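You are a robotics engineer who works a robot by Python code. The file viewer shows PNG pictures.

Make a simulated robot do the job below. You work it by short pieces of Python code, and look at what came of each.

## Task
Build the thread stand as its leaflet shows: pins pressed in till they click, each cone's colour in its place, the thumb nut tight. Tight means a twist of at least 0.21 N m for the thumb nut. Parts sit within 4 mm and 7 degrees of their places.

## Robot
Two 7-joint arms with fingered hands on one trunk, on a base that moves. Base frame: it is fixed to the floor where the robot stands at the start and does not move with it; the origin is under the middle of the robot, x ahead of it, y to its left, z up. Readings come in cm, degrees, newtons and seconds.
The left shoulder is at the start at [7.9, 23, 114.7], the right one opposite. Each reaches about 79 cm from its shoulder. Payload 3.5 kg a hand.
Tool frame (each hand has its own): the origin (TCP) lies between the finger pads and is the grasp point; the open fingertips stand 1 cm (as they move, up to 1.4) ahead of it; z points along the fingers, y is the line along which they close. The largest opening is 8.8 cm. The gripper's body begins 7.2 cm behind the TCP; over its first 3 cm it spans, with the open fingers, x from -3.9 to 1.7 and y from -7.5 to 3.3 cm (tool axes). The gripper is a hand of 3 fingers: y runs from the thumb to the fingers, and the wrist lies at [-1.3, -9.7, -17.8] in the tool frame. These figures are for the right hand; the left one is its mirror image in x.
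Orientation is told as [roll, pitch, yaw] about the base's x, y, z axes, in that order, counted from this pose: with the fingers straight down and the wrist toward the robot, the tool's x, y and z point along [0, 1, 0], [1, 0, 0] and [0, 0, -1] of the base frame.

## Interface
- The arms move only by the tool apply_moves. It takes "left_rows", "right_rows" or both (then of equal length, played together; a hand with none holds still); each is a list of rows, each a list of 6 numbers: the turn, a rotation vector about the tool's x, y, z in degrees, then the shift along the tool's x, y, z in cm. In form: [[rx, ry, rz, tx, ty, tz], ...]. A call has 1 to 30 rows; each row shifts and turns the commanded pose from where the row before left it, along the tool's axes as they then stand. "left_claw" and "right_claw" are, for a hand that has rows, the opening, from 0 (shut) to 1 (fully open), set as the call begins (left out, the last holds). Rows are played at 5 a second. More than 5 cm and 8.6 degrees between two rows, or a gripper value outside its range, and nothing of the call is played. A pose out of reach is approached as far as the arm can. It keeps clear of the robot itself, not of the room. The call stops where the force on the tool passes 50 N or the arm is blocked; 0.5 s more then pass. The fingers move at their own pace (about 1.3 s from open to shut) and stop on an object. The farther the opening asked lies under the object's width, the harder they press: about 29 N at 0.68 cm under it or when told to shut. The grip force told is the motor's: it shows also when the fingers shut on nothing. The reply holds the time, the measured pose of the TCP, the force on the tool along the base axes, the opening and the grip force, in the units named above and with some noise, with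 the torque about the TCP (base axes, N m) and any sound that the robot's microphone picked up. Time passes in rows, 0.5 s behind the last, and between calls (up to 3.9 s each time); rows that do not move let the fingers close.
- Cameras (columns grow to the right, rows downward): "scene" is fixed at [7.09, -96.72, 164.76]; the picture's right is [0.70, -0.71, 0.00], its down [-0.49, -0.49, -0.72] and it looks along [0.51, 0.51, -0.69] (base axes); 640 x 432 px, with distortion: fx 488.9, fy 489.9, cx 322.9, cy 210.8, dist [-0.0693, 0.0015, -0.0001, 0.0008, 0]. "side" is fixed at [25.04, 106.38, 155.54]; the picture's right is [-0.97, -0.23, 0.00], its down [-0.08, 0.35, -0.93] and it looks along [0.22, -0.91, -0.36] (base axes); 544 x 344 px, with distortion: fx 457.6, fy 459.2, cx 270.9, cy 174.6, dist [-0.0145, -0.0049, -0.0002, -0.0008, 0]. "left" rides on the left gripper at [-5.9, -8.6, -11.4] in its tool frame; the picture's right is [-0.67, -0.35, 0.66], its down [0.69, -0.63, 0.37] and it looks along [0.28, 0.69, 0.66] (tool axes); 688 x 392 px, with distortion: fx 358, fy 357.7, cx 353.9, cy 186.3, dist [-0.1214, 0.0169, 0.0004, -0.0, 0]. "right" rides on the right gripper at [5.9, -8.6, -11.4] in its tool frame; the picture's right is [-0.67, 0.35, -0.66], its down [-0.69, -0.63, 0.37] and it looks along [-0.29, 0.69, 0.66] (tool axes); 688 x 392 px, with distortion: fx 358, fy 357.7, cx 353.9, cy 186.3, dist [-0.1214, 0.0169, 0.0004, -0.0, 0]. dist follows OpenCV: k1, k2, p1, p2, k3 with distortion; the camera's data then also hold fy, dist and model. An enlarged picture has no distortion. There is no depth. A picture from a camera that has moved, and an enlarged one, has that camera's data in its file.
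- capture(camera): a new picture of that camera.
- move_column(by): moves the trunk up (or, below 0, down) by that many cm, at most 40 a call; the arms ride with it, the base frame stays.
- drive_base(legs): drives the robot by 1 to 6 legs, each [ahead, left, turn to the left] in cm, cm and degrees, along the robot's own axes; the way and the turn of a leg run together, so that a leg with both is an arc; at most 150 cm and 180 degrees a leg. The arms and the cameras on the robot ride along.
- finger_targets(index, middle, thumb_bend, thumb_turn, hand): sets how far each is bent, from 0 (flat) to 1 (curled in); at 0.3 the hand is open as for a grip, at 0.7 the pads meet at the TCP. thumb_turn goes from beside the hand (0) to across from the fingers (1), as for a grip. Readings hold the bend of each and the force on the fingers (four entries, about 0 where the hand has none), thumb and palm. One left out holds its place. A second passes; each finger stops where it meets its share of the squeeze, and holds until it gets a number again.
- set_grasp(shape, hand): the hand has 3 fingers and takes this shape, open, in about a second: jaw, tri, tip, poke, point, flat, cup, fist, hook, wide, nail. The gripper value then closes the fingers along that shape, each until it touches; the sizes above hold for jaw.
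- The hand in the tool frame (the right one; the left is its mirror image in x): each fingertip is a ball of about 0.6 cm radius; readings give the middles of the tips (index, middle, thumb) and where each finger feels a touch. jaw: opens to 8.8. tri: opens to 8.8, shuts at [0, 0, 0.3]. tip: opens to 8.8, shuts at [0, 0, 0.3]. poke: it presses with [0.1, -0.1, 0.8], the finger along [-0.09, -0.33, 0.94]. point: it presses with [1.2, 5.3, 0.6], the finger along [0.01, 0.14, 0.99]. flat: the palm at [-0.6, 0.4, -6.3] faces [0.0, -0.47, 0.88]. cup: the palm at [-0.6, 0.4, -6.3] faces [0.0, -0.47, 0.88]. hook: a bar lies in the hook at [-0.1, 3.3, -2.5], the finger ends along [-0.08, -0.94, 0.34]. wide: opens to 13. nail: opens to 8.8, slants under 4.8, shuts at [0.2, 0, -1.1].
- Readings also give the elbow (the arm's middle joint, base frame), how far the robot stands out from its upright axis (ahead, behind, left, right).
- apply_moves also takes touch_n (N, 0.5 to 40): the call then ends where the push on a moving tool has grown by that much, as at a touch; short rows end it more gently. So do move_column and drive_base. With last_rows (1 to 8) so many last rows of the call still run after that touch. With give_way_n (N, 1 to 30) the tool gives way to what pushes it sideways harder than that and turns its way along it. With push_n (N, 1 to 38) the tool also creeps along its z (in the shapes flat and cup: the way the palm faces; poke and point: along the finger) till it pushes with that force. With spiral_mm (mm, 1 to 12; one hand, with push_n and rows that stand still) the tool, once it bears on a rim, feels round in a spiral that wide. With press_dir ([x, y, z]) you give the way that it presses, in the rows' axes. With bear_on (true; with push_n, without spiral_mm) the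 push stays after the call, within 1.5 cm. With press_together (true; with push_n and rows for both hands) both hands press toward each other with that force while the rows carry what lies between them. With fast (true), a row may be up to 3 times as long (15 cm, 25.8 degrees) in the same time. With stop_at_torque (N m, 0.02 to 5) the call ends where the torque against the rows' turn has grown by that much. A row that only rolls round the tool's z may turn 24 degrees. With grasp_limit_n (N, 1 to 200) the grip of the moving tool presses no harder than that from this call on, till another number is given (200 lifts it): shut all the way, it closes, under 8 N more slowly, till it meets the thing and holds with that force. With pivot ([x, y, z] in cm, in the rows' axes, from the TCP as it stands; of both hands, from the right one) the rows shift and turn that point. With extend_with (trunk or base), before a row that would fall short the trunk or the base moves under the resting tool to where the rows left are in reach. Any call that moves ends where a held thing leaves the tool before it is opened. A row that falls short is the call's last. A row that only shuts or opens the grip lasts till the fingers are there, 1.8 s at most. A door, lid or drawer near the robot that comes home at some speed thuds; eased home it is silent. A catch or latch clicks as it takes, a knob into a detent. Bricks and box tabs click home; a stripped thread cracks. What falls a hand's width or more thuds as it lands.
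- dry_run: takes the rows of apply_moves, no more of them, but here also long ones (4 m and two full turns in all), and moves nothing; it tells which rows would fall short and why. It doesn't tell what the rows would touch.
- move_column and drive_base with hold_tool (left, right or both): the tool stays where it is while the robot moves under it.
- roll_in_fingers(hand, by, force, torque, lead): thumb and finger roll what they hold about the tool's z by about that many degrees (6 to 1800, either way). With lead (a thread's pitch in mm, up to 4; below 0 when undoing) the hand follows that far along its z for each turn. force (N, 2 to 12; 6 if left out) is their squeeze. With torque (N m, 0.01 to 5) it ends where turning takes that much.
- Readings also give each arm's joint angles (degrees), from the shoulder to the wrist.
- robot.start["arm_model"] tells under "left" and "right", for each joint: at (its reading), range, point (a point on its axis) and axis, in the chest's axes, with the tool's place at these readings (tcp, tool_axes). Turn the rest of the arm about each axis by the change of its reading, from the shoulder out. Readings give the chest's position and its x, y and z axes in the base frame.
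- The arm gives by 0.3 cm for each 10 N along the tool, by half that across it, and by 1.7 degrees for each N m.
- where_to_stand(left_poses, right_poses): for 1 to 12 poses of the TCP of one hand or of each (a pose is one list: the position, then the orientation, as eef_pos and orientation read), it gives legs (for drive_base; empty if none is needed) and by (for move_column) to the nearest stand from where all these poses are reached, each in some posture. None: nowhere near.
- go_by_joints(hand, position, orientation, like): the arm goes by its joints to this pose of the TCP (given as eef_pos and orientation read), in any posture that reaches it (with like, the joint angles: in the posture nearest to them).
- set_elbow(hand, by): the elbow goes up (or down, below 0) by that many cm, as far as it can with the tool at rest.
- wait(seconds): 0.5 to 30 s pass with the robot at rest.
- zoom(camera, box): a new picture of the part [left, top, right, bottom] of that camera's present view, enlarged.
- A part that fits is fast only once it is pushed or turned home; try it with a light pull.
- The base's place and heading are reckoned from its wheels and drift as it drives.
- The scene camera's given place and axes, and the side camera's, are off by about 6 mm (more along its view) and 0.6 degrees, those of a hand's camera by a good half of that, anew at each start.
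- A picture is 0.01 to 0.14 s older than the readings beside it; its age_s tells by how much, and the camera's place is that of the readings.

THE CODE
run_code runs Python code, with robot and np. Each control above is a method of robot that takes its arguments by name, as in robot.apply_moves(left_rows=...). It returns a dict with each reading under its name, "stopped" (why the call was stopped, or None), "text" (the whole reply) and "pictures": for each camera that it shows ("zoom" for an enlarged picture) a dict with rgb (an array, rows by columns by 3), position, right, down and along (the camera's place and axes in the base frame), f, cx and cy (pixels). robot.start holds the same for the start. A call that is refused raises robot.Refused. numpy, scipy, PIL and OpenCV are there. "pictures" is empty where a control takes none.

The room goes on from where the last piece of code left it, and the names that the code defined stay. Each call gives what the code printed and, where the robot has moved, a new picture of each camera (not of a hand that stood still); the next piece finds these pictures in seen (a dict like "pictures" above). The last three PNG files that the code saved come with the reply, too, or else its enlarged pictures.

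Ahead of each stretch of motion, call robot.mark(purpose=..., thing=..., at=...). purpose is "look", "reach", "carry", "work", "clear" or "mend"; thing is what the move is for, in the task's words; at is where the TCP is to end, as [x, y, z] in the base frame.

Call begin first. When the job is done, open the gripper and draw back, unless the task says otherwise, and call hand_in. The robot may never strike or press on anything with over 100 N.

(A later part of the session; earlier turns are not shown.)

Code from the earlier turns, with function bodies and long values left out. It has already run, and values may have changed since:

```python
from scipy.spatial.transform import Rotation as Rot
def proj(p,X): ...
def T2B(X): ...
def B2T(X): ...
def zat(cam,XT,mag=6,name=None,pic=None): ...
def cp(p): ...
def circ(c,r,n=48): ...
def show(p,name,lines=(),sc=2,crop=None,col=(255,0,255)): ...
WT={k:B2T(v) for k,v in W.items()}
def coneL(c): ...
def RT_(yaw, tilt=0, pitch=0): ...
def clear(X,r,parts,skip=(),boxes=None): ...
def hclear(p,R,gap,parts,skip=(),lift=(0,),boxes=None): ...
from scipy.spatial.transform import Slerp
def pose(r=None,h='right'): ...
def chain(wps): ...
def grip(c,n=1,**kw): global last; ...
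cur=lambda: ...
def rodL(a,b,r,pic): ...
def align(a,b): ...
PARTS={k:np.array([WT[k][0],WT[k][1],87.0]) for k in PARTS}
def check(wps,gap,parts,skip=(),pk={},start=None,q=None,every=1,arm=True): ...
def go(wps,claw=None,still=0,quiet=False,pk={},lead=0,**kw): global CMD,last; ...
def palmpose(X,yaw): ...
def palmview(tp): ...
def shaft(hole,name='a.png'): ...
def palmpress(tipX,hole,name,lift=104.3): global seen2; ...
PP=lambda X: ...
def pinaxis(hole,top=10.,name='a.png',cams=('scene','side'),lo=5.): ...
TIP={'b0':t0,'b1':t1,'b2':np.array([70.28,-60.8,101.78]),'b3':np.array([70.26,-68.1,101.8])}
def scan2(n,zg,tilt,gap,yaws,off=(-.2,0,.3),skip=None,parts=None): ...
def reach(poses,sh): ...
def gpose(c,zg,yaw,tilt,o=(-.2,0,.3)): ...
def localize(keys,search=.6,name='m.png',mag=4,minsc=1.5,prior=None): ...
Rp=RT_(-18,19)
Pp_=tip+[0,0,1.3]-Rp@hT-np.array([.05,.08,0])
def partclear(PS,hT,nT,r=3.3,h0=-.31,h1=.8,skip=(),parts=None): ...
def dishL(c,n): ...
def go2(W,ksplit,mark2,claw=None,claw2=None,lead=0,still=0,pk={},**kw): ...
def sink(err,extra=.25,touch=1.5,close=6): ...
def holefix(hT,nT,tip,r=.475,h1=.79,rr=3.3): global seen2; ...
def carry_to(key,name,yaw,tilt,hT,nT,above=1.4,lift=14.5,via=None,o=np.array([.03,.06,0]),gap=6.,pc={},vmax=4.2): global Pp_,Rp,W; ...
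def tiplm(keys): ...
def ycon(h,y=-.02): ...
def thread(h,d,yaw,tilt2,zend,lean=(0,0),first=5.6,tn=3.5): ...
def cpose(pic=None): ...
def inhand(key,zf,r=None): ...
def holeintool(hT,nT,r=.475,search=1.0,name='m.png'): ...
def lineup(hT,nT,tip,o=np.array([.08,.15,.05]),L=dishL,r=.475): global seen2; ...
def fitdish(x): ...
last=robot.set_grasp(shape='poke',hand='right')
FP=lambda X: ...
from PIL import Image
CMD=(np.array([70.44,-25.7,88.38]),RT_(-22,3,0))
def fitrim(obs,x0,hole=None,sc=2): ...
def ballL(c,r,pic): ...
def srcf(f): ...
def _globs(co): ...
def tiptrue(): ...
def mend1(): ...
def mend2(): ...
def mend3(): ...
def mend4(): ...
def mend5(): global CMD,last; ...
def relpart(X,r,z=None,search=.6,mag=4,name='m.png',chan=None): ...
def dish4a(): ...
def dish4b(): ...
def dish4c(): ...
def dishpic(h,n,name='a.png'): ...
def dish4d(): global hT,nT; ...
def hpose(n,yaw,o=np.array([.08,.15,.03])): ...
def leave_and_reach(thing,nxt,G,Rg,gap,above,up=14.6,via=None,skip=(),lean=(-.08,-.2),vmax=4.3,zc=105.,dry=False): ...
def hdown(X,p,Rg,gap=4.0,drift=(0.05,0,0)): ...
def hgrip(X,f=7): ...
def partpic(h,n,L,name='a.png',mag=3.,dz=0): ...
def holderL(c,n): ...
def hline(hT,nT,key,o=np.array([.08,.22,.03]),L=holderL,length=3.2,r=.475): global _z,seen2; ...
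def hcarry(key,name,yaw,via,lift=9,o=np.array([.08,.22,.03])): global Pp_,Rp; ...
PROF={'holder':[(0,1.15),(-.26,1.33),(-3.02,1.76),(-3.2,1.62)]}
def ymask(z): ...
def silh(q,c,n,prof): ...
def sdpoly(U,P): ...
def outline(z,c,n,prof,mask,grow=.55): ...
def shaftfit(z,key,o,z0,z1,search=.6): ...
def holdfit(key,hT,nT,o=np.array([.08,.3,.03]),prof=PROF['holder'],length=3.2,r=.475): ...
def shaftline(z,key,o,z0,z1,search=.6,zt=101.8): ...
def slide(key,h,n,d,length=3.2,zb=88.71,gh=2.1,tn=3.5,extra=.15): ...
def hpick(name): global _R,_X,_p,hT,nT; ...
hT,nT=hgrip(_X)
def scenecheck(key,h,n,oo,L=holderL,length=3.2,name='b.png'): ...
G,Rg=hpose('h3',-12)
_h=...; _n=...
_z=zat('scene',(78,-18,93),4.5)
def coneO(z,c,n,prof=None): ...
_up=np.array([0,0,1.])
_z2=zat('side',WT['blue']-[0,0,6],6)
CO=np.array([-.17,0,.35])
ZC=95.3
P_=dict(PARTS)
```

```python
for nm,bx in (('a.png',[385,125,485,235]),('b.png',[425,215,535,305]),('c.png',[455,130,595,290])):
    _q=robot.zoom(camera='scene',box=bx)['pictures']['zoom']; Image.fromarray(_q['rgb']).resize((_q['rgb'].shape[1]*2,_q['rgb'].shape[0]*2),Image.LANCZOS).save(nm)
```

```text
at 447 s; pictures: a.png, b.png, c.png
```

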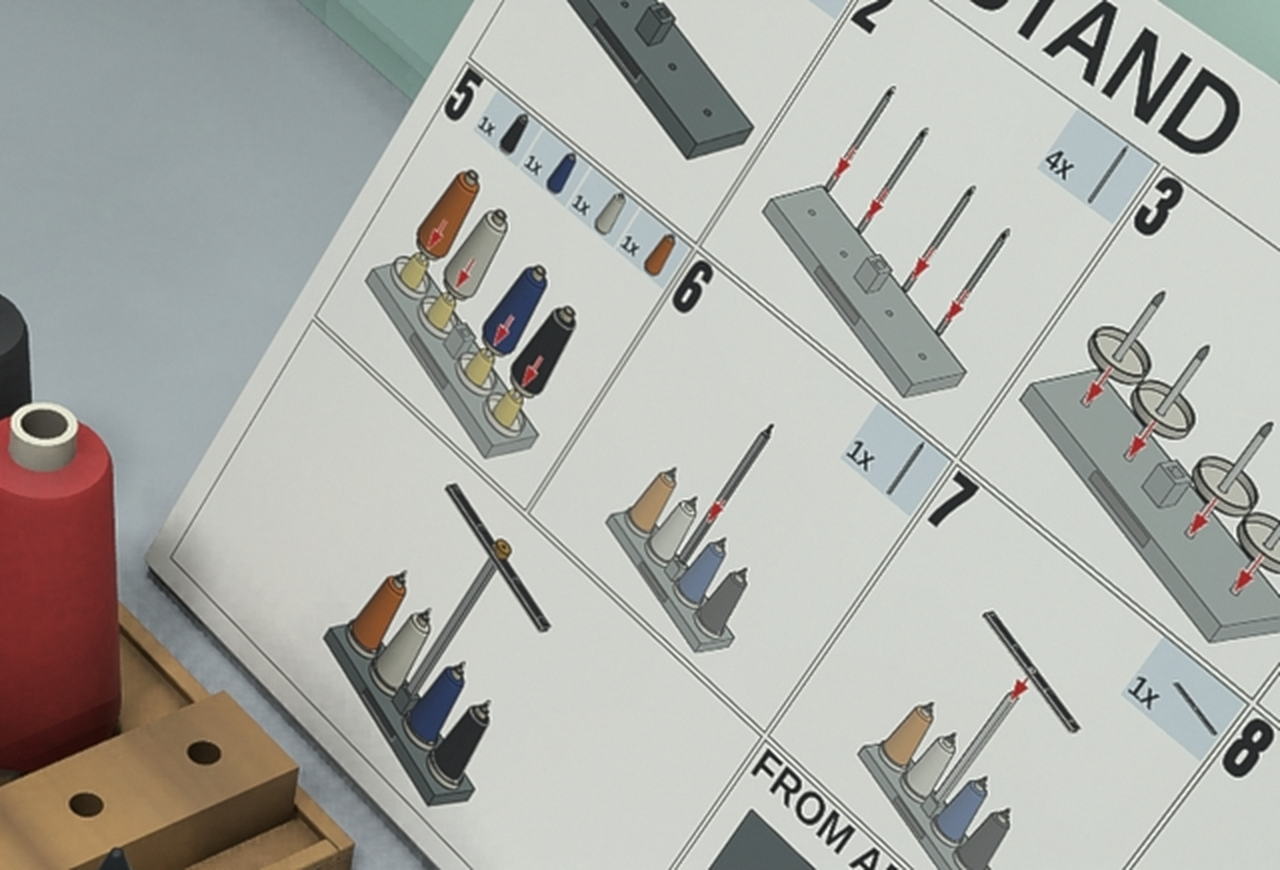

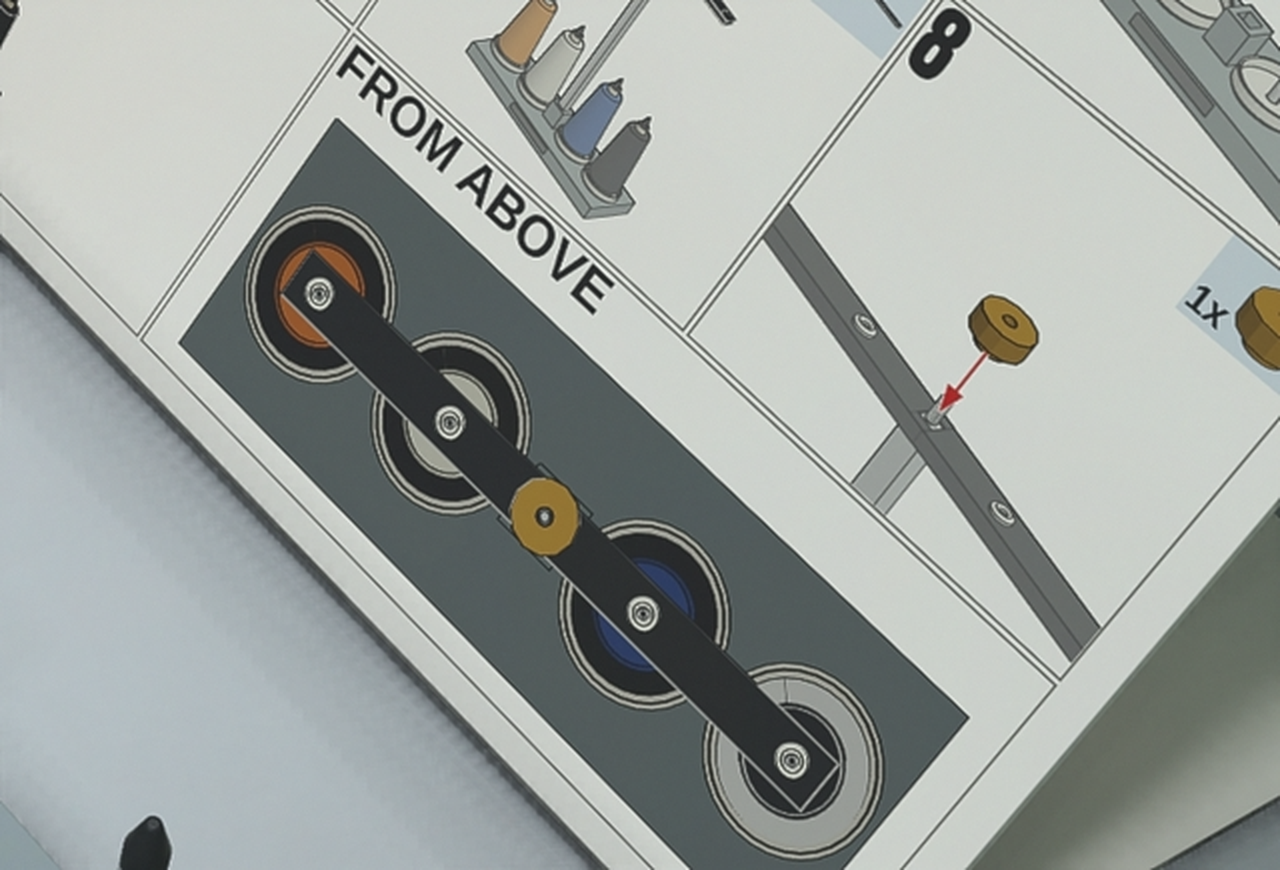

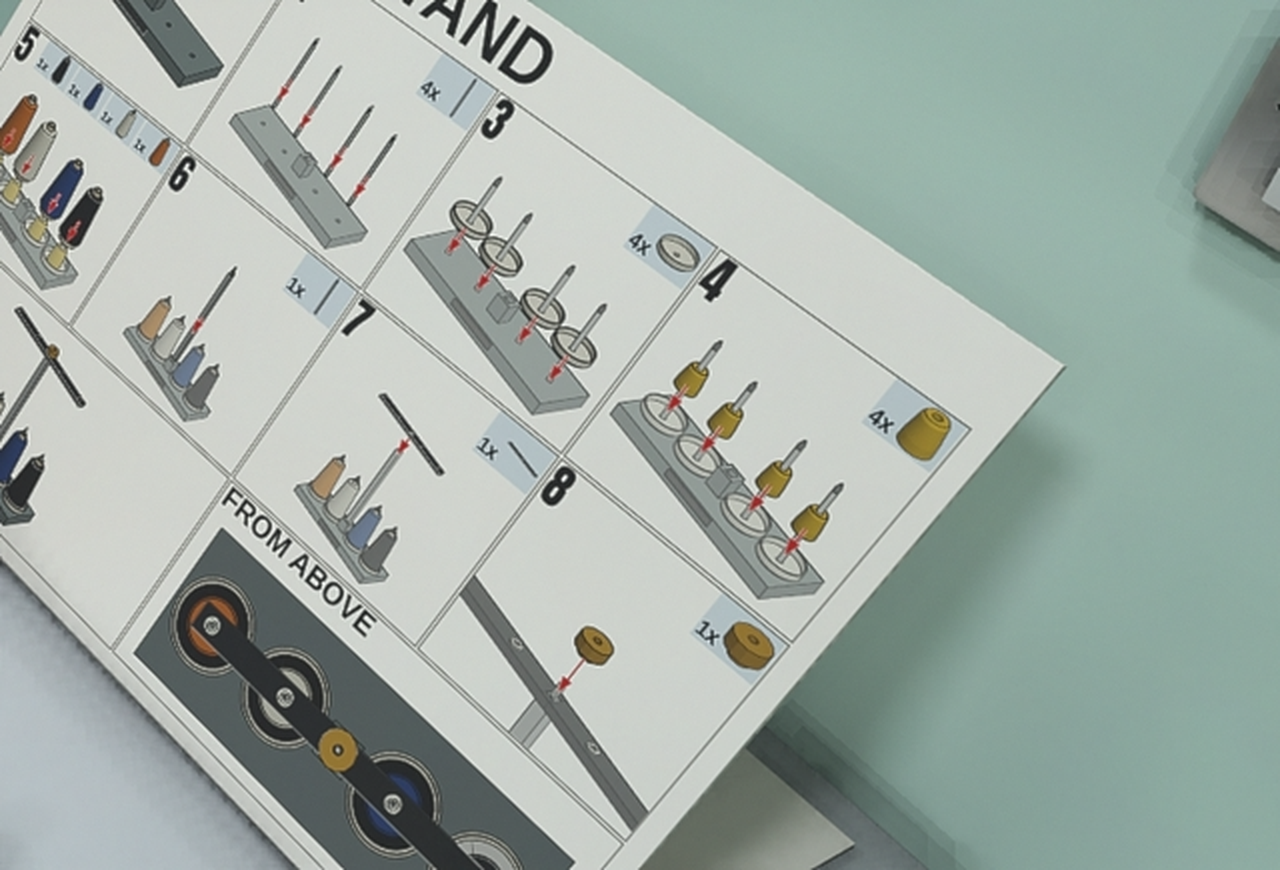

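```python
def cgpose(n,yaw,o=np.array([.08,.15,.03])):
    R=RT_(yaw,0); return PARTS[n]*[1,1,0]+[0,0,ZC]-R@CO-o,R
def toblue():
    global G,Rg
    G,Rg=cgpose('blue',-10); p,R=CMD; top=p+[-.05,-.25,13.2]
    W_=[(p+[-.05,-.25,4],R,2.2,2),(top,R,3.2,2.2),(G+[.3,-1.5,8.5],RT_(-11,3),None,3),(G+[0,0,3.6],Rg,2.)]
    PS,_=check(W_,5.3,PARTS,start=CMD,pk=dict(vmax=4,acc=1.),skip=('dish0','hB0')); chain([w[:2] for w in W_]+[(G,Rg)])
    if min(hclear(a,b,5.3,PARTS,('dish0','hB0'))[0] for a,b in PS)<.35: print('NOT GOING'); return
    robot.mark(purpose='clear',thing='fourth holder',at=list(T2B(top)))
    grip(5.3/8.8,n=1)
    robot.mark(purpose='reach',thing='blue cone',at=list(T2B(G)))
    go(W_,pk=dict(vmax=4,acc=1.),still=1)
toblue()
_X,_p,_R=relpart(WT['blue']-[.08,.15,.03],.62)
print('descent needed',_X-[0,0,98.37-ZC]-Rg@CO-_p)
_z=zat('scene',(70.3,-46,91),5); show(_z,'b.png',holderL(WT['b0']+[0,0,3.51],_up)+holderL(WT['b1']+[0,0,3.51],_up))
```

```text
13 rows: 0.8pinB0 0.9pinB0 1.4pinB0 2.0pinB0 2.1pinB0 2.3pinB0 2.1pinB0 4.7pinB0 5.0blue 4.1blue 2.8blue 1.8blue 1.3blue
   arm (np.float64(8.6), 'pinB1', 0) q end [ 47.  81. -45. 130.  76. -90. 101.] elbow [ 38. -54. 118.] err 0.00
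every row is in reach
t 448.7 stop None | T [ 70.19 -43.81  91.29] ori [ 19.8  -0.1 -18.3] F [ 0.6  0.1 -0.1] M [ 0.02 -0.04 -0.01] gap 5.58 grip 0.1 
   tips [[0.54, 3.22, 0.38], [-1.0, 3.22, 0.34], [-0.03, -3.34, 0.23]] ff [0.1, 0.0, 0.0, 0.0, 0.0, 0.0] 
   q [26.2, 87.0, -39.9, 103.4, 70.9, -38.4, 73.3] elbow [ 33. -56. 118.] chest z 119.7
   touch None meanF [-0.31 -0.17  0.84]
rows 14 miss [-0.19 -0.09 -0.02] [-0.4  0.3  0.2]
t 452.4 stop None | T [ 65.13 -31.43  99.2 ] ori [-0.4  0.2 -9.8] F [ 0.  -0.5  0.2] M [0.04 0.02 0.  ] gap 5.59 grip 0.1 
   tips [[0.54, 3.22, 0.38], [-1.0, 3.22, 0.34], [-0.03, -3.34, 0.23]] ff [0.0, 0.0, 0.1, 0.0, 0.0, 0.0] 
   q [47.5, 81.9, -44.8, 130.7, 76.7, -90.9, 101.4] elbow [ 39. -54. 119.] chest z 119.7
   touch None meanF None
seen at [ 65.11 -31.33  98.35] in tool [ 0.08 -0.01  0.59] score 0.7 cpose [ 65.11 -31.41  98.94]
descent needed [ 0.03  0.24 -3.31]
at 452 s; pictures: scene, right, side, m.png, b.png
```

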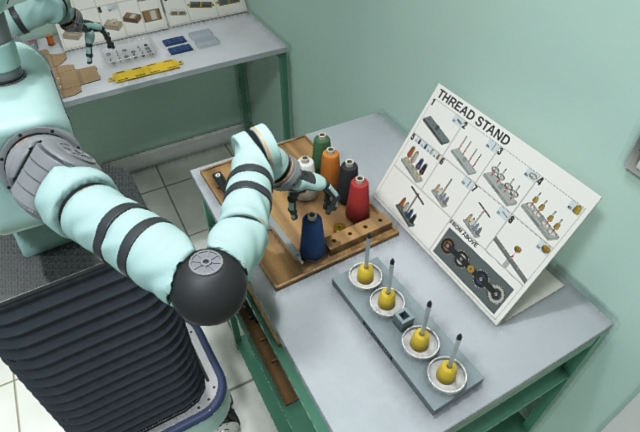

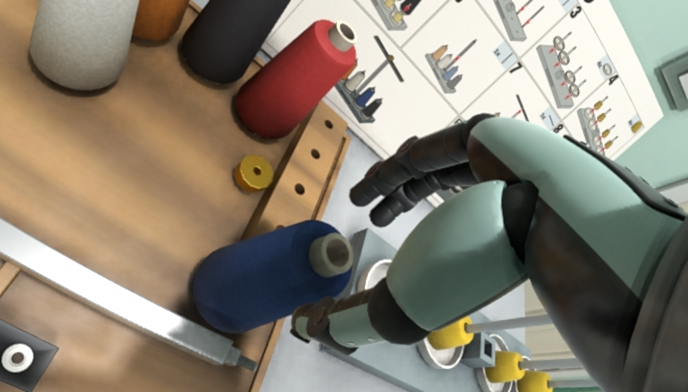

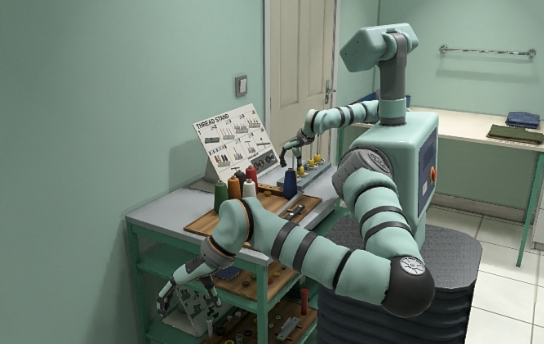

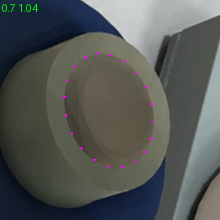

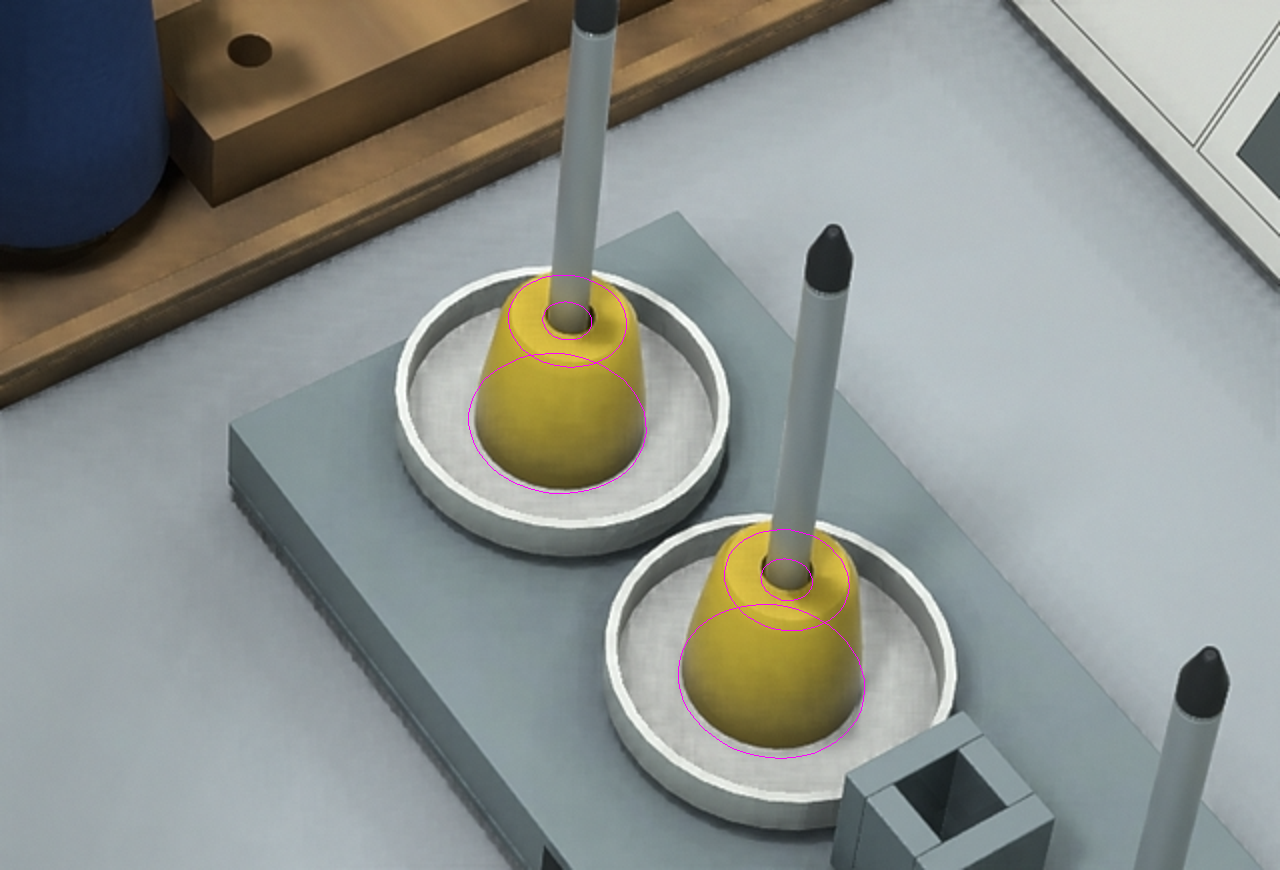

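```python
def conepic(c,n,cams_=('scene','side'),extra=lambda z:[],name='a.png',dz=-5.6):
    ims=[]
    for cam in cams_:
        z=zat(cam,c+n*dz,5 if cam=='scene' else 6); u,v=proj(cp(z),T2B(c+n*dz)).astype(int); sc=1.8 if cam=='scene' else 2.6; kx,ky=int(300/sc),int(390/sc)
        ims.append(show(z,None,coneO(z,c,n)+extra(z),sc=sc,crop=(u-kx,v-ky,u+kx,v+ky)))
    S=Image.new('RGB',(600*len(ims),780))
    for i,im in enumerate(ims): S.paste(im,(600*i,0))
    S.save(name)
go([(CMD[0]+[.14,.13,-3.5],Rg,1.1)],touch_n=3,pk=dict(acc=.7))
grip(0,n=2,grasp_limit_n=12)
seen2=cur(); _p,_R=cpose(seen2['right']); print(_p)
_pm=(_p+pose()[0])/2+[.08,.15,.03]
hT=_R.T@(WT['blue']-_pm); nT=_R.T@_up; print('top in tool',hT)
conepic(WT['blue'],_up)
```

```text
rows 5 miss [-0.06 -0.01  0.19] [0.1 0.1 0.2]
t 454.2 stop None | T [ 65.35 -31.24  95.91] ori [ 0.1  0.1 -9.8] F [-1.3  0.3 -0.7] M [-0.01 -0.    0.02] gap 5.59 grip 0.0 
   tips [[0.54, 3.22, 0.38], [-1.0, 3.22, 0.34], [-0.03, -3.34, 0.23]] ff [0.0, 0.0, 0.0, 0.0, 0.0, 0.1] 
   q [43.7, 79.0, -46.6, 129.0, 69.6, -87.9, 101.2] elbow [ 39. -53. 116.] chest z 119.7
   touch None meanF None
t 455.9 stop None | T [ 65.35 -31.25  95.86] ori [ 0.1  0.  -9.8] F [ 1.4 -0.3  0.1] M [ 0.   -0.01  0.  ] gap 3.31 grip 11.7 
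   tips [[0.49, 2.14, 0.37], [-0.99, 2.19, 0.28], [-0.03, -2.6, 0.2]] ff [8.2, 3.6, 0.0, 0.0, 11.0, 0.0] 
   q [43.6, 79.1, -46.6, 129.1, 69.4, -87.9, 101.3] elbow [ 39. -53. 116.] chest z 119.7
   touch [[0.45, 1.81, 0.39], [-0.83, 1.8, 0.39], [-0.01, -2.23, 0.32]] meanF [ 0.26 -0.19  0.23]
[ 65.36 -31.21  95.84]
top in tool [-0.28 -0.02 -2.5 ]
at 456 s; pictures: scene, right, side, a.png
```

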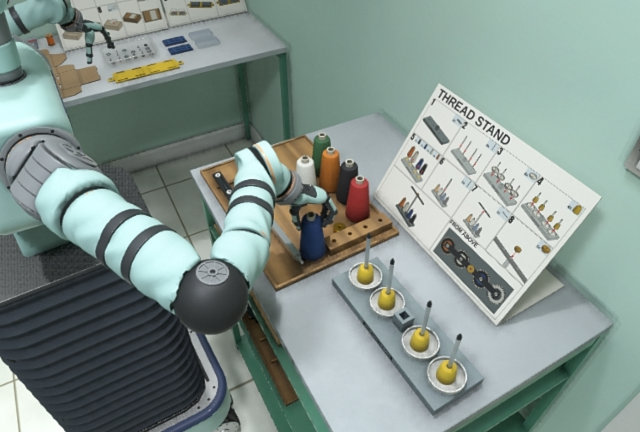

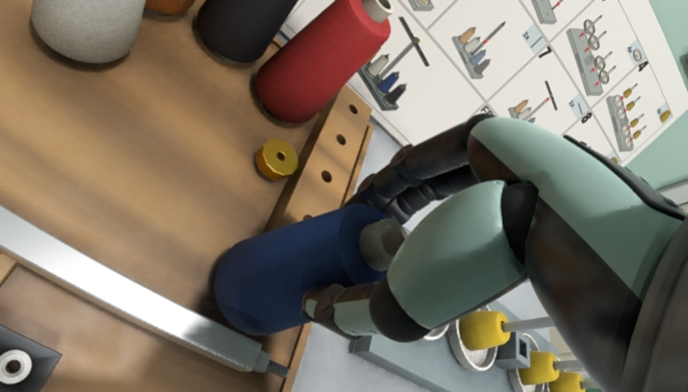

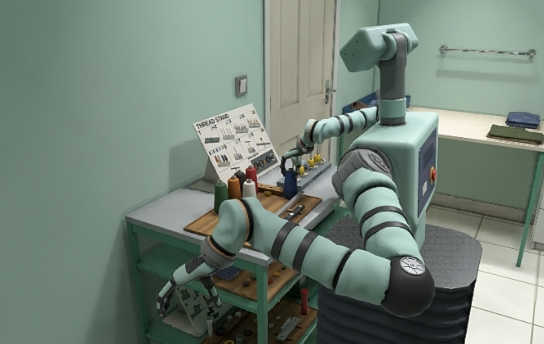

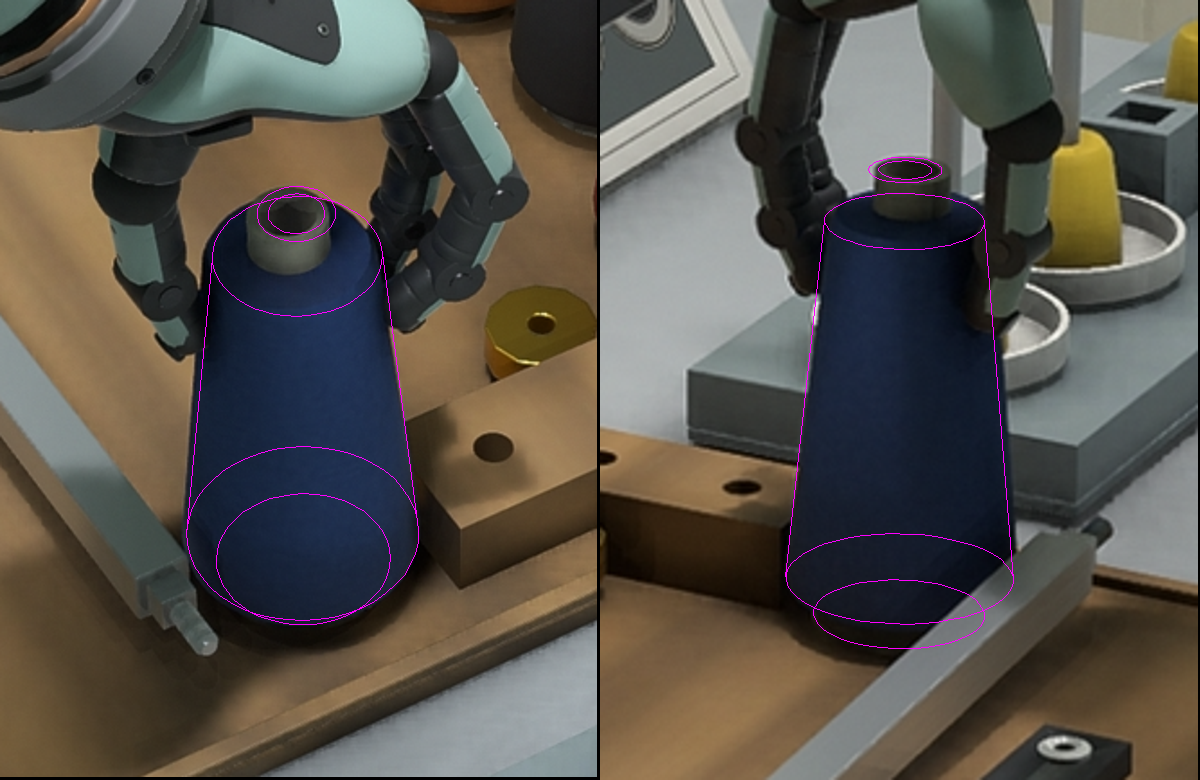

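```python
def coneclear(PS,hT,nT,skip=()):
    out=[]; t=np.linspace(0,2*np.pi,24,endpoint=False)
    for p_,R_ in PS:
        A_=align([0,0,1],R_@nT); X=np.vstack([circ([0,0,h],r,24)@A_.T+p_+R_@hT for h,r in [(-11.3,2.05),(-11.3,1.),(-11.3,.3),(-10.5,2.72),(-8,2.5),(-5,2.22),(-1.3,1.87)]]); out.append(clear(X,0,PARTS,('table','rimL','rimF')+tuple(skip)))
    print('  cone:',' '.join('%.1f%s'%(c[0],c[1][:5]) for c in out)); return min(c[0] for c in out[3:])
def ccarry(key,name,yaw,vias,o=np.array([.08,.2,.0]),above=.9,dry=False):
    global Pp_,Rp
    p,R=CMD; Rp=RT_(yaw,0); hB=hT-11.33*nT; Pp_=TIP[key]+[0,0,above]-Rp@hB-o; sl=Slerp([0,1],Rot.from_matrix([R,Rp]))
    W_=[(p+[0,0,2.],R,1.2,.5)]+[(np.array(v[0],float),sl(v[1]).as_matrix(),None,v[2]) for v in vias]+[(Pp_+[0,2.5,1.1],Rp,None,2),(Pp_,Rp)]
    pk=dict(vmax=3.8,acc=.7); PS,_=check(W_,3.8,PARTS,start=CMD,pk=pk,skip=('rimL','rimF')); c=coneclear(PS,hT,nT); chain([w[:2] for w in W_]+[(Pp_-[0,0,14],Rp)])
    if dry or c<.45 or min(hclear(a_,b_,3.8,PARTS,('rimL','rimF'))[0] for a_,b_ in PS)<.3: print('NOT GOING'); return False
    robot.mark(purpose='carry',thing=name,at=list(T2B(Pp_-[0,0,14])))
    go(W_,pk=pk,still=1); return not last['stopped']
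def cline(key,o=np.array([.08,.2,.0])):
    global seen2
    seen2=cur(); p,R=cpose(seen2['right']); p=(p+pose()[0])/2; c=p+o+R@hT; n=R@nT
    print('model bottom - tip',c-11.33*n-TIP[key],'top - tip',c-TIP[key])
    conepic(c,n,extra=lambda z:rodL(TIP[key],TIP[key]-[0,0,4],.4,z),dz=-7.5); return c,n
hT=np.array([-.28,-.2,-2.5]); PARTS.pop('blue')
if ccarry('b2','blue cone',-10,[(CMD[0]+[0,0,15.5],0,5),((68.5,-42,113.4),.5,5)]): _c,_n=cline('b2')
```

```text
18 rows: 6.0mast 7.1mast 8.5mast 9.4pinB0 10.0pinB0 11.2pinB0 11.9pinB0 11.5pinB0 10.4pinB0 10.1pinB0 10.3pinB0 10.2pinB1 10.1pinB1 10.6pinB1 10.0pinB2 9.4pinB2 9.0pinB2 8.7pinB2
   arm (np.float64(17.9), 'pinB0', 0) q end [ 43.  98. -31.  76. 114. -71.  26.] elbow [ 33. -55. 125.] err 0.00
  cone: 0.0block 0.3block 1.1block 3.0block 5.6mast 8.9mast 9.1pinB0 7.1pinB0 4.4pinB0 2.5pinB0 2.6pinB0 2.5pinB1 2.3pinB1 3.0pinB1 2.1pinB2 1.6pinB2 1.1pinB2 0.9pinB2
every row is in reach
rows 19 miss [-0.06  0.1   0.04] [0.1 0.1 0.2]
t 460.5 stop None | T [ 70.36 -60.84 111.57] ori [ 0.1  0.1 -9.8] F [ 0.7 -1.  -1.5] M [-0.02  0.01  0.01] gap 3.22 grip 12.2 
   tips [[0.63, 2.1, 0.3], [-0.89, 2.12, 0.32], [-0.02, -2.63, 0.3]] ff [7.7, 3.8, 0.0, 0.0, 11.3, 0.0] 
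   q [43.7, 99.3, -32.5, 77.6, 115.4, -70.6, 25.8] elbow [ 33. -55. 126.] chest z 119.69
   touch [[0.5, 1.76, 0.43], [-0.76, 1.72, 0.42], [0.1, -2.19, 0.25]] meanF None
model bottom - tip [-0.02  0.02  1.  ] top - tip [ 0.    0.02 12.33]
at 460 s; pictures: scene, right, side, a.png
```

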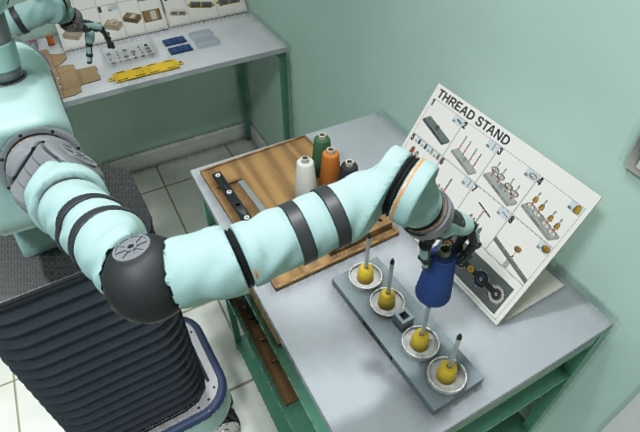

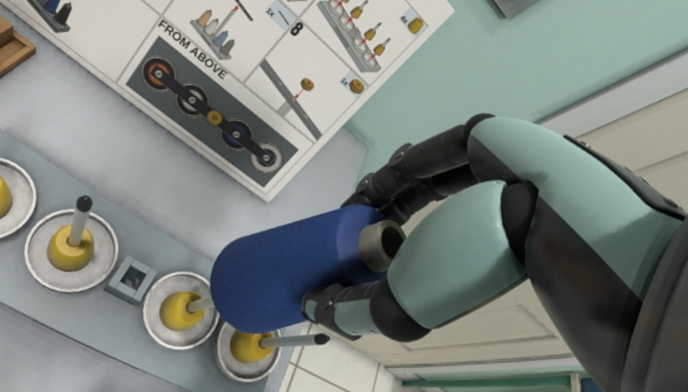

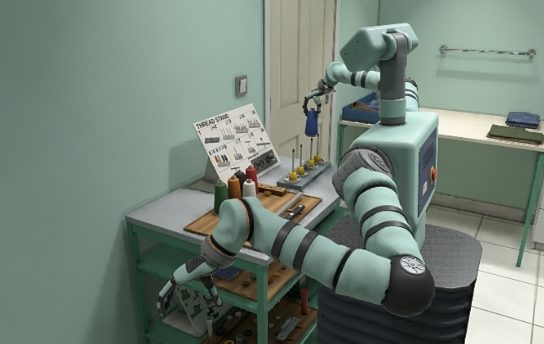

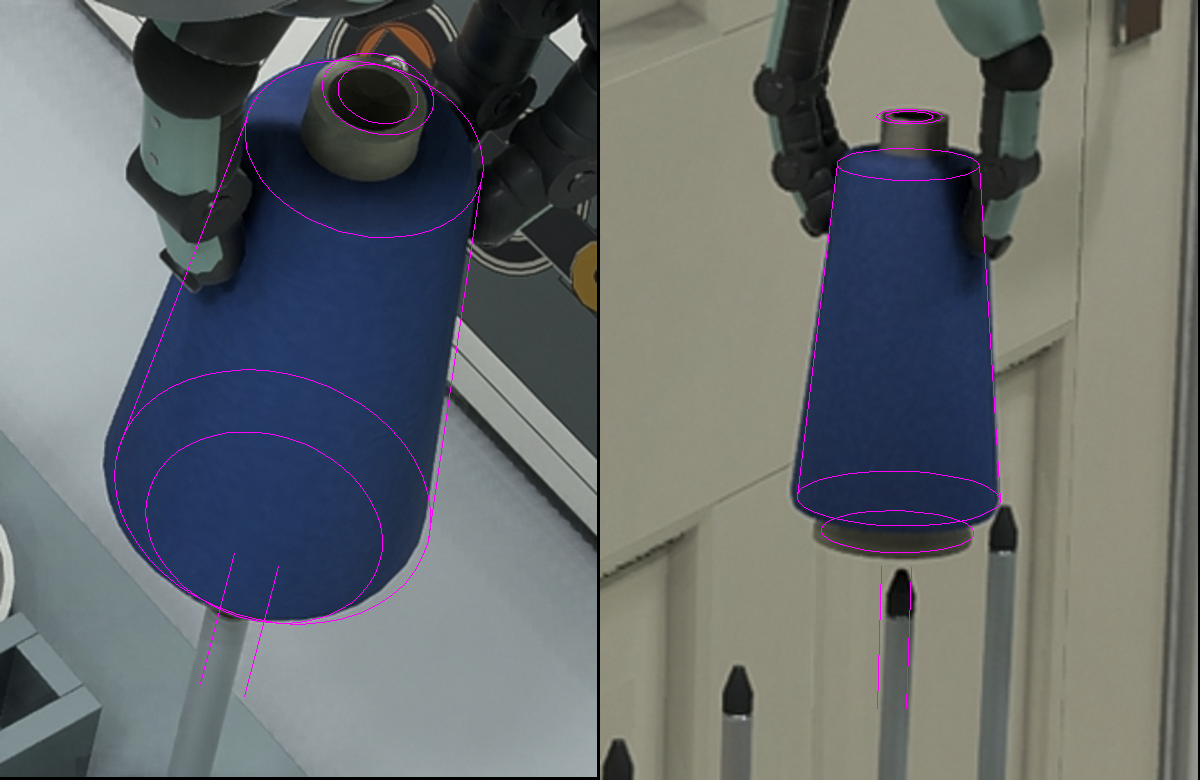

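```python
def cdown(key,dz,dxy=(0,0),extra=.4):
    p,R=CMD; e=np.array([dxy[0],dxy[1],0.]); z0=pose()[0][2]
    go([(p+e-[0,0,3],R,1.2,.5),(p+e-[0,0,dz-1.],R,1.2,.3),(p+e-[0,0,dz+extra],R,.3)],pk=dict(acc=.6),touch_n=3.2); print('went down',z0-pose()[0][2],'of',dz)
    conepic(WT[key]+[0,0,.31+11.35],_up)
cdown('b2',14.0,(0.0,0.03))
```

```text
rows 17 miss [ 0.05 -0.01  0.63] [0.1 0.1 0.2]
t 467.2 stop stopped in row 17 (right hand): the force on the tool changed by as much as was asked; the commanded pose now lies on the row's line, as far along as the tool got | T [ 70.45 -60.9   97.77] ori [ 0.1  0.1 -9.8] F [0.4 0.5 0.1] M [0.01 0.01 0.  ] gap 3.22 grip 11.4 
   tips [[0.63, 2.1, 0.3], [-0.89, 2.12, 0.32], [0.07, -2.57, 0.26]] ff [8.2, 4.7, 0.0, 0.0, 12.4, 0.0] 
   q [30.6, 92.5, -36.2, 79.4, 103.1, -49.2, 22.5] elbow [ 33. -56. 121.] chest z 119.69
   >> stopped in row 17 (right hand): the force on the tool changed by as much as was asked; the commanded pose now lies on the row's line, as far along as the tool got
   touch [[0.53, 1.77, 0.44], [-0.72, 1.69, 0.33], [0.09, -2.13, 0.4]] meanF None
went down 13.799999999999997 of 14.0
at 467 s; pictures: scene, right, side, a.png
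```

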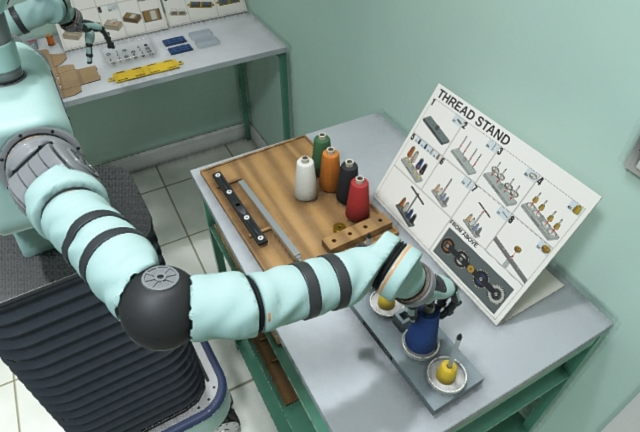

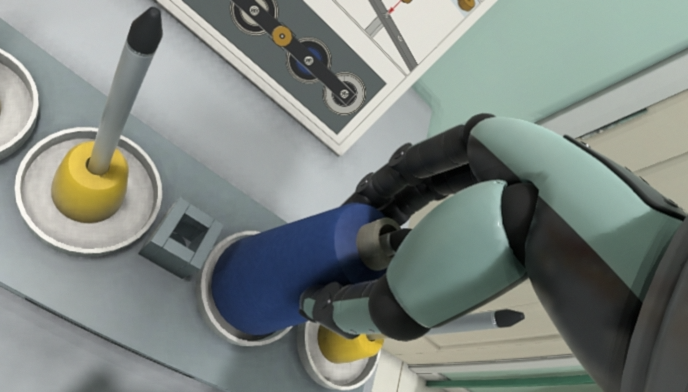

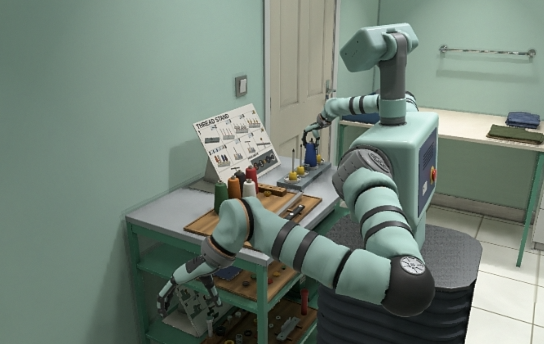

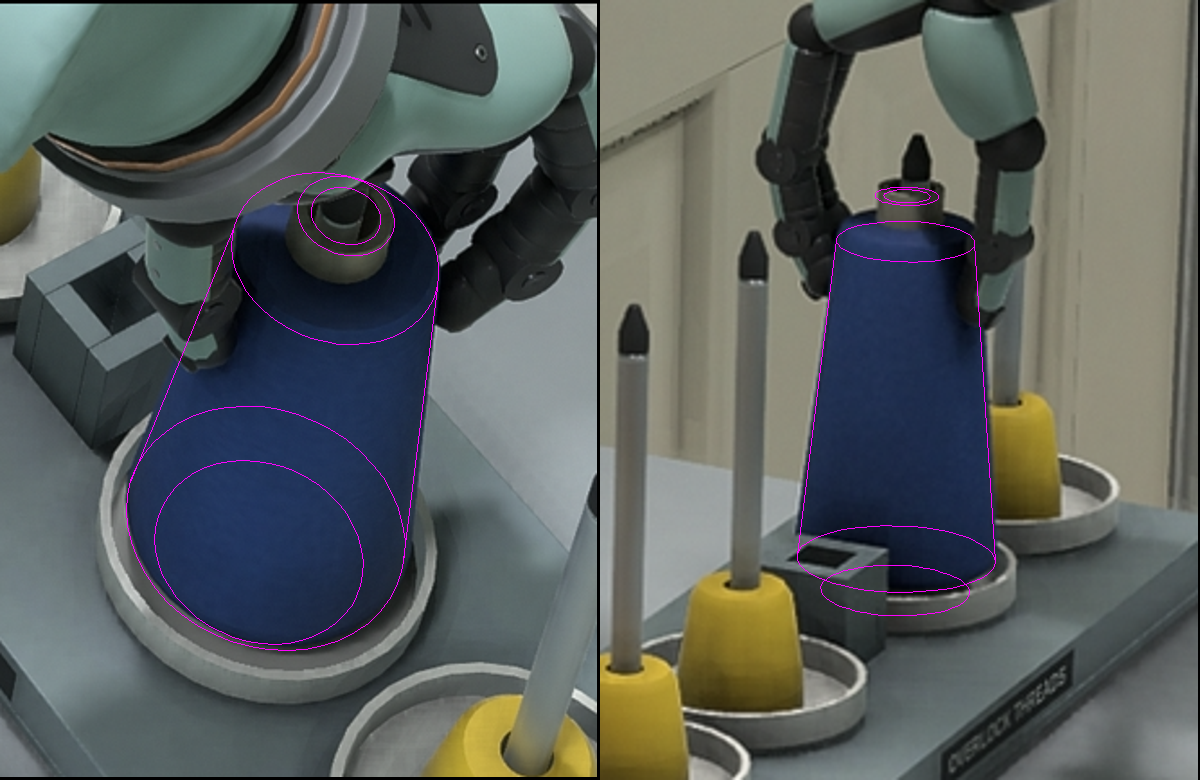

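```python
def cnext(thing,nxt,name,yaw,skip,via,gap=5.3,dry=False):
    global G,Rg
    G,Rg=cgpose(name,yaw); p,R=CMD; top=p+[0,0,7.2]; Rm=Slerp([0,1],Rot.from_matrix([R,Rg]))(.6).as_matrix()
    W_=[(top,R,2.6,2.2),(np.array(via,float),Rm,None,6),(G+[0,-1,8.3],Rg,None,3),(G+[0,0,3.8],Rg,2.)]
    PS,_=check(W_,gap,PARTS,start=CMD,pk=dict(vmax=4.2,acc=1.),skip=skip); chain([w[:2] for w in W_]+[(G,Rg)])
    if dry or min(hclear(a,b,gap,PARTS,skip)[0] for a,b in PS)<.35: print('NOT GOING'); return False
    robot.mark(purpose='clear',thing=thing,at=list(T2B(top)))
    grip(gap/8.8,n=1)
    robot.mark(purpose='reach',thing=nxt,at=list(T2B(G)))
    go(W_,pk=dict(vmax=4.2,acc=1.),still=1); return True
def cmeasure(name):
    global _X,_p,_R
    _X,_p,_R=relpart(WT[name]-[.08,.15,.03],.62); d1=_X-[0,0,98.37-ZC]-Rg@CO-_p; d2=G-pose()[0]
    print('descent by hand camera',d1,'by readings',d2); return d1,d2
PARTS['blueB']=np.array([70.26,-60.82,88.9])
if cnext('blue cone','white cone','white',-50,('blueB','dish2','hB2'),(70.5,-40,105.3)): _d1,_d2=cmeasure('white')
conepic(WT['b2']+[0,0,.31+11.35],_up)
```

```text
19 rows: 1.7pinB2 1.8pinB2 2.1pinB2 3.0pinB2 3.6pinB2 3.3pinB1 3.2pinB1 3.0pinB0 3.0pinB0 4.6pinB0 7.7pinB0 7.4red 6.2red 5.9white 4.8white 4.0white 2.8white 1.9white 1.5white
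   arm (np.float64(12.5), 'pinB2', 0) q end [  99.   41.  -93.   97.  106. -115.  166.] elbow [ 55. -34. 126.] err 0.00
every row is in reach
t 468.5 stop None | T [ 70.44 -60.88  97.79] ori [ 0.1  0.1 -9.8] F [-0.5 -0.2 -0.4] M [-0.03  0.02  0.03] gap 5.53 grip 0.1 
   tips [[0.53, 3.3, 0.41], [-1.01, 3.14, 0.29], [0.01, -3.37, 0.32]] ff [0.0, 0.0, 0.0, 0.0, 0.0, 0.1] 
   q [30.6, 92.5, -36.2, 79.4, 103.1, -49.1, 22.4] elbow [ 33. -56. 121.] chest z 119.69
   touch None meanF [ 0.14 -0.29 -0.15]
rows 20 miss [ 0.27 -0.06 -0.16] [-0.2 -0.1 -0.1]
t 473.3 stop None | T [ 73.32 -15.    99.26] ori [  0.   -0.2 -50.1] F [-0.3  0.2  0.6] M [0.01 0.03 0.  ] gap 5.51 grip 0.1 
   tips [[0.53, 3.3, 0.41], [-1.01, 3.14, 0.29], [0.02, -3.32, 0.3]] ff [0.0, 0.1, 0.1, 0.0, 0.0, 0.0] 
   q [88.6, 40.9, -80.1, 97.2, 105.6, -129.1, 169.9] elbow [ 56. -35. 121.] chest z 119.94
   touch None meanF None
seen at [ 72.83 -14.87  98.34] in tool [-0.17 -0.27  0.96] score 0.7 cpose [ 73.13 -14.97  99.3 ]
descent by hand camera [-0.17  0.21 -3.68] by readings [-0.27  0.06 -3.64]
at 473 s; pictures: scene, right, side, m.png, a.png
```

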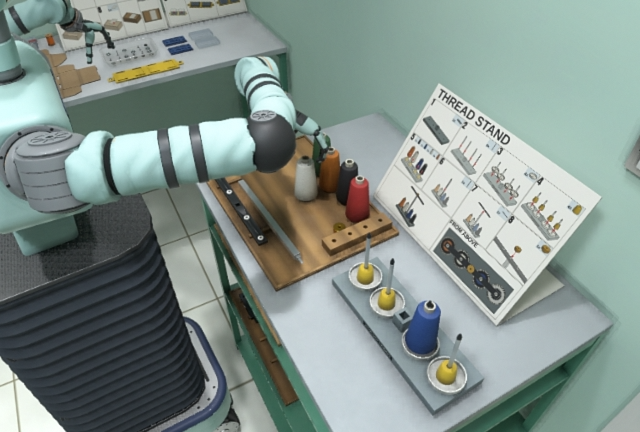

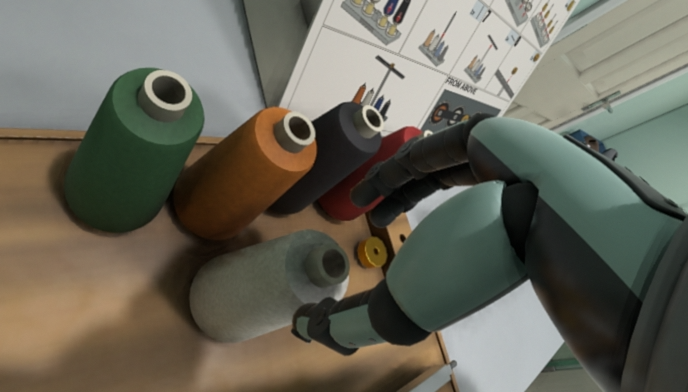

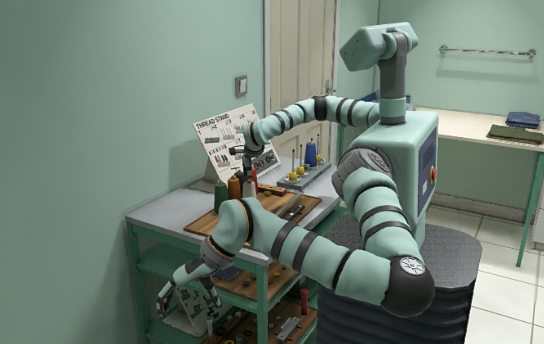

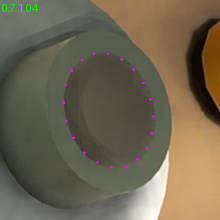

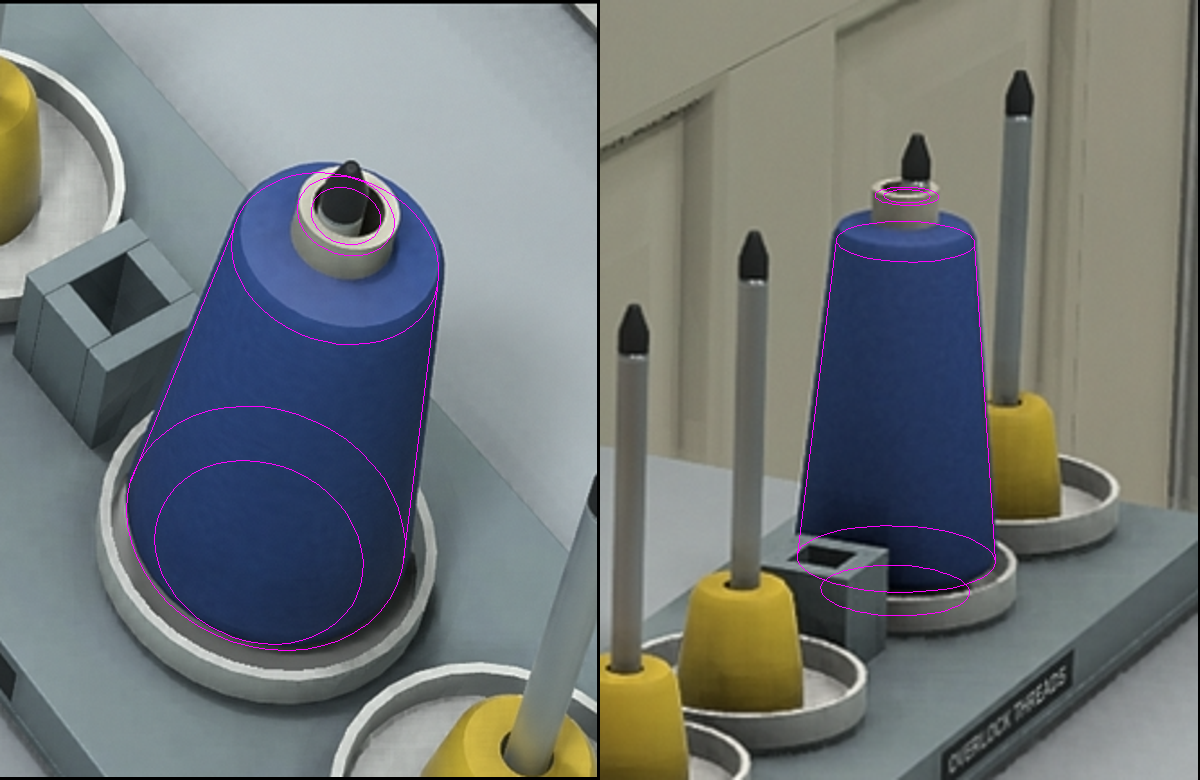

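```python
def cpick(name,d):
    global seen2,hT,nT
    go([(CMD[0]+d,Rg,1.1)],touch_n=3,pk=dict(acc=.7))
    if last['stopped']: return False
    grip(0,n=2,grasp_limit_n=12)
    seen2=cur(); p,R=cpose(seen2['right']); pm=(p+pose()[0])/2+[.08,.15,.03]; h=R.T@(WT[name]-pm); t=np.array(last['right_fingertips'])
    hT=np.array([np.clip(h[0],-.3,-.05),(t[2,1]+(t[0,1]+t[1,1])/2+.1)/2,h[2]]); nT=R.T@_up; print('top in tool',h,'->',hT)
    conepic(WT[name],_up); ff=last['right_finger forces']; return min(ff[:2])>1.2
_ok=cpick('white',(_d1+_d2)/2+[0,0,-.1]); print(_ok, [l for l in last['text'].split('\n') if 'allow' in l])
_W=PARTS.pop('white')
ccarry('b1','white cone',-30,[(CMD[0]+[0,0,14],0,4),((72,-30,113.),.6,5)],dry=True)
```

```text
rows 5 miss [ 0.15 -0.13 -0.04] [-0.2 -0.1 -0.1]
t 475.2 stop None | T [ 73.05 -14.95  95.58] ori [  0.   -0.2 -50.1] F [ 0.3  0.2 -0.2] M [-0.    0.01 -0.02] gap 5.51 grip 0.0 
   tips [[0.53, 3.3, 0.41], [-1.01, 3.14, 0.29], [0.02, -3.32, 0.3]] ff [0.0, 0.0, 0.0, 0.1, 0.0, 0.0] 
   q [84.7, 39.0, -81.4, 96.1, 99.8, -126.1, 169.5] elbow [ 56. -35. 119.] chest z 119.93
   touch None meanF None
t 476.7 stop None | T [ 73.05 -14.95  95.58] ori [  0.   -0.2 -50.1] F [0.5 0.3 0.1] M [-0.03  0.06  0.05] gap 3.48 grip 8.5 
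   tips [[0.51, 2.38, 0.47], [-0.99, 2.22, 0.28], [0.03, -2.47, 0.23]] ff [3.7, 2.9, 0.0, 0.0, 6.3, 0.0] 
   q [84.7, 39.0, -81.4, 96.1, 99.8, -126.1, 169.5] elbow [ 56. -35. 119.] chest z 119.93
   touch [[0.25, 2.02, 0.37], [-0.88, 1.83, 0.38], [0.02, -2.04, 0.32]] meanF [ 0.07 -0.18  0.24]
top in tool [-0.18  0.01 -2.79] -> [-0.18 -0.04 -2.79]
True ["right joints allow a turn about the tool's z of: [0.0, -210.0]"]
19 rows: 1.7orang 1.9orang 2.5orang 3.7orang 5.7orang 8.5orang 11.1orang 12.3black 12.9red 13.6red 14.3pinB0 12.1pinB0 10.4pinB0 9.8pinB0 9.6pinB0 9.5pinB1 9.0pinB1 8.7pinB1 8.5pinB1
   arm (np.float64(16.6), 'green', 0) q end [ 92. 102. -86. 102.  97. -74.  78.] elbow [ 33. -54. 130.] err 0.00
  cone: 1.4orang 1.5orang 1.7orang 1.9orang 2.1orang 3.0orang 4.9orang 6.7black 7.0red 7.2red 8.3red 7.0pinB0 3.9pinB0 2.2pinB0 2.1pinB0 2.1pinB1 1.6pinB1 1.1pinB1 0.9pinB1
every row is in reach
NOT GOING
at 477 s; pictures: scene, right, side, a.png
```

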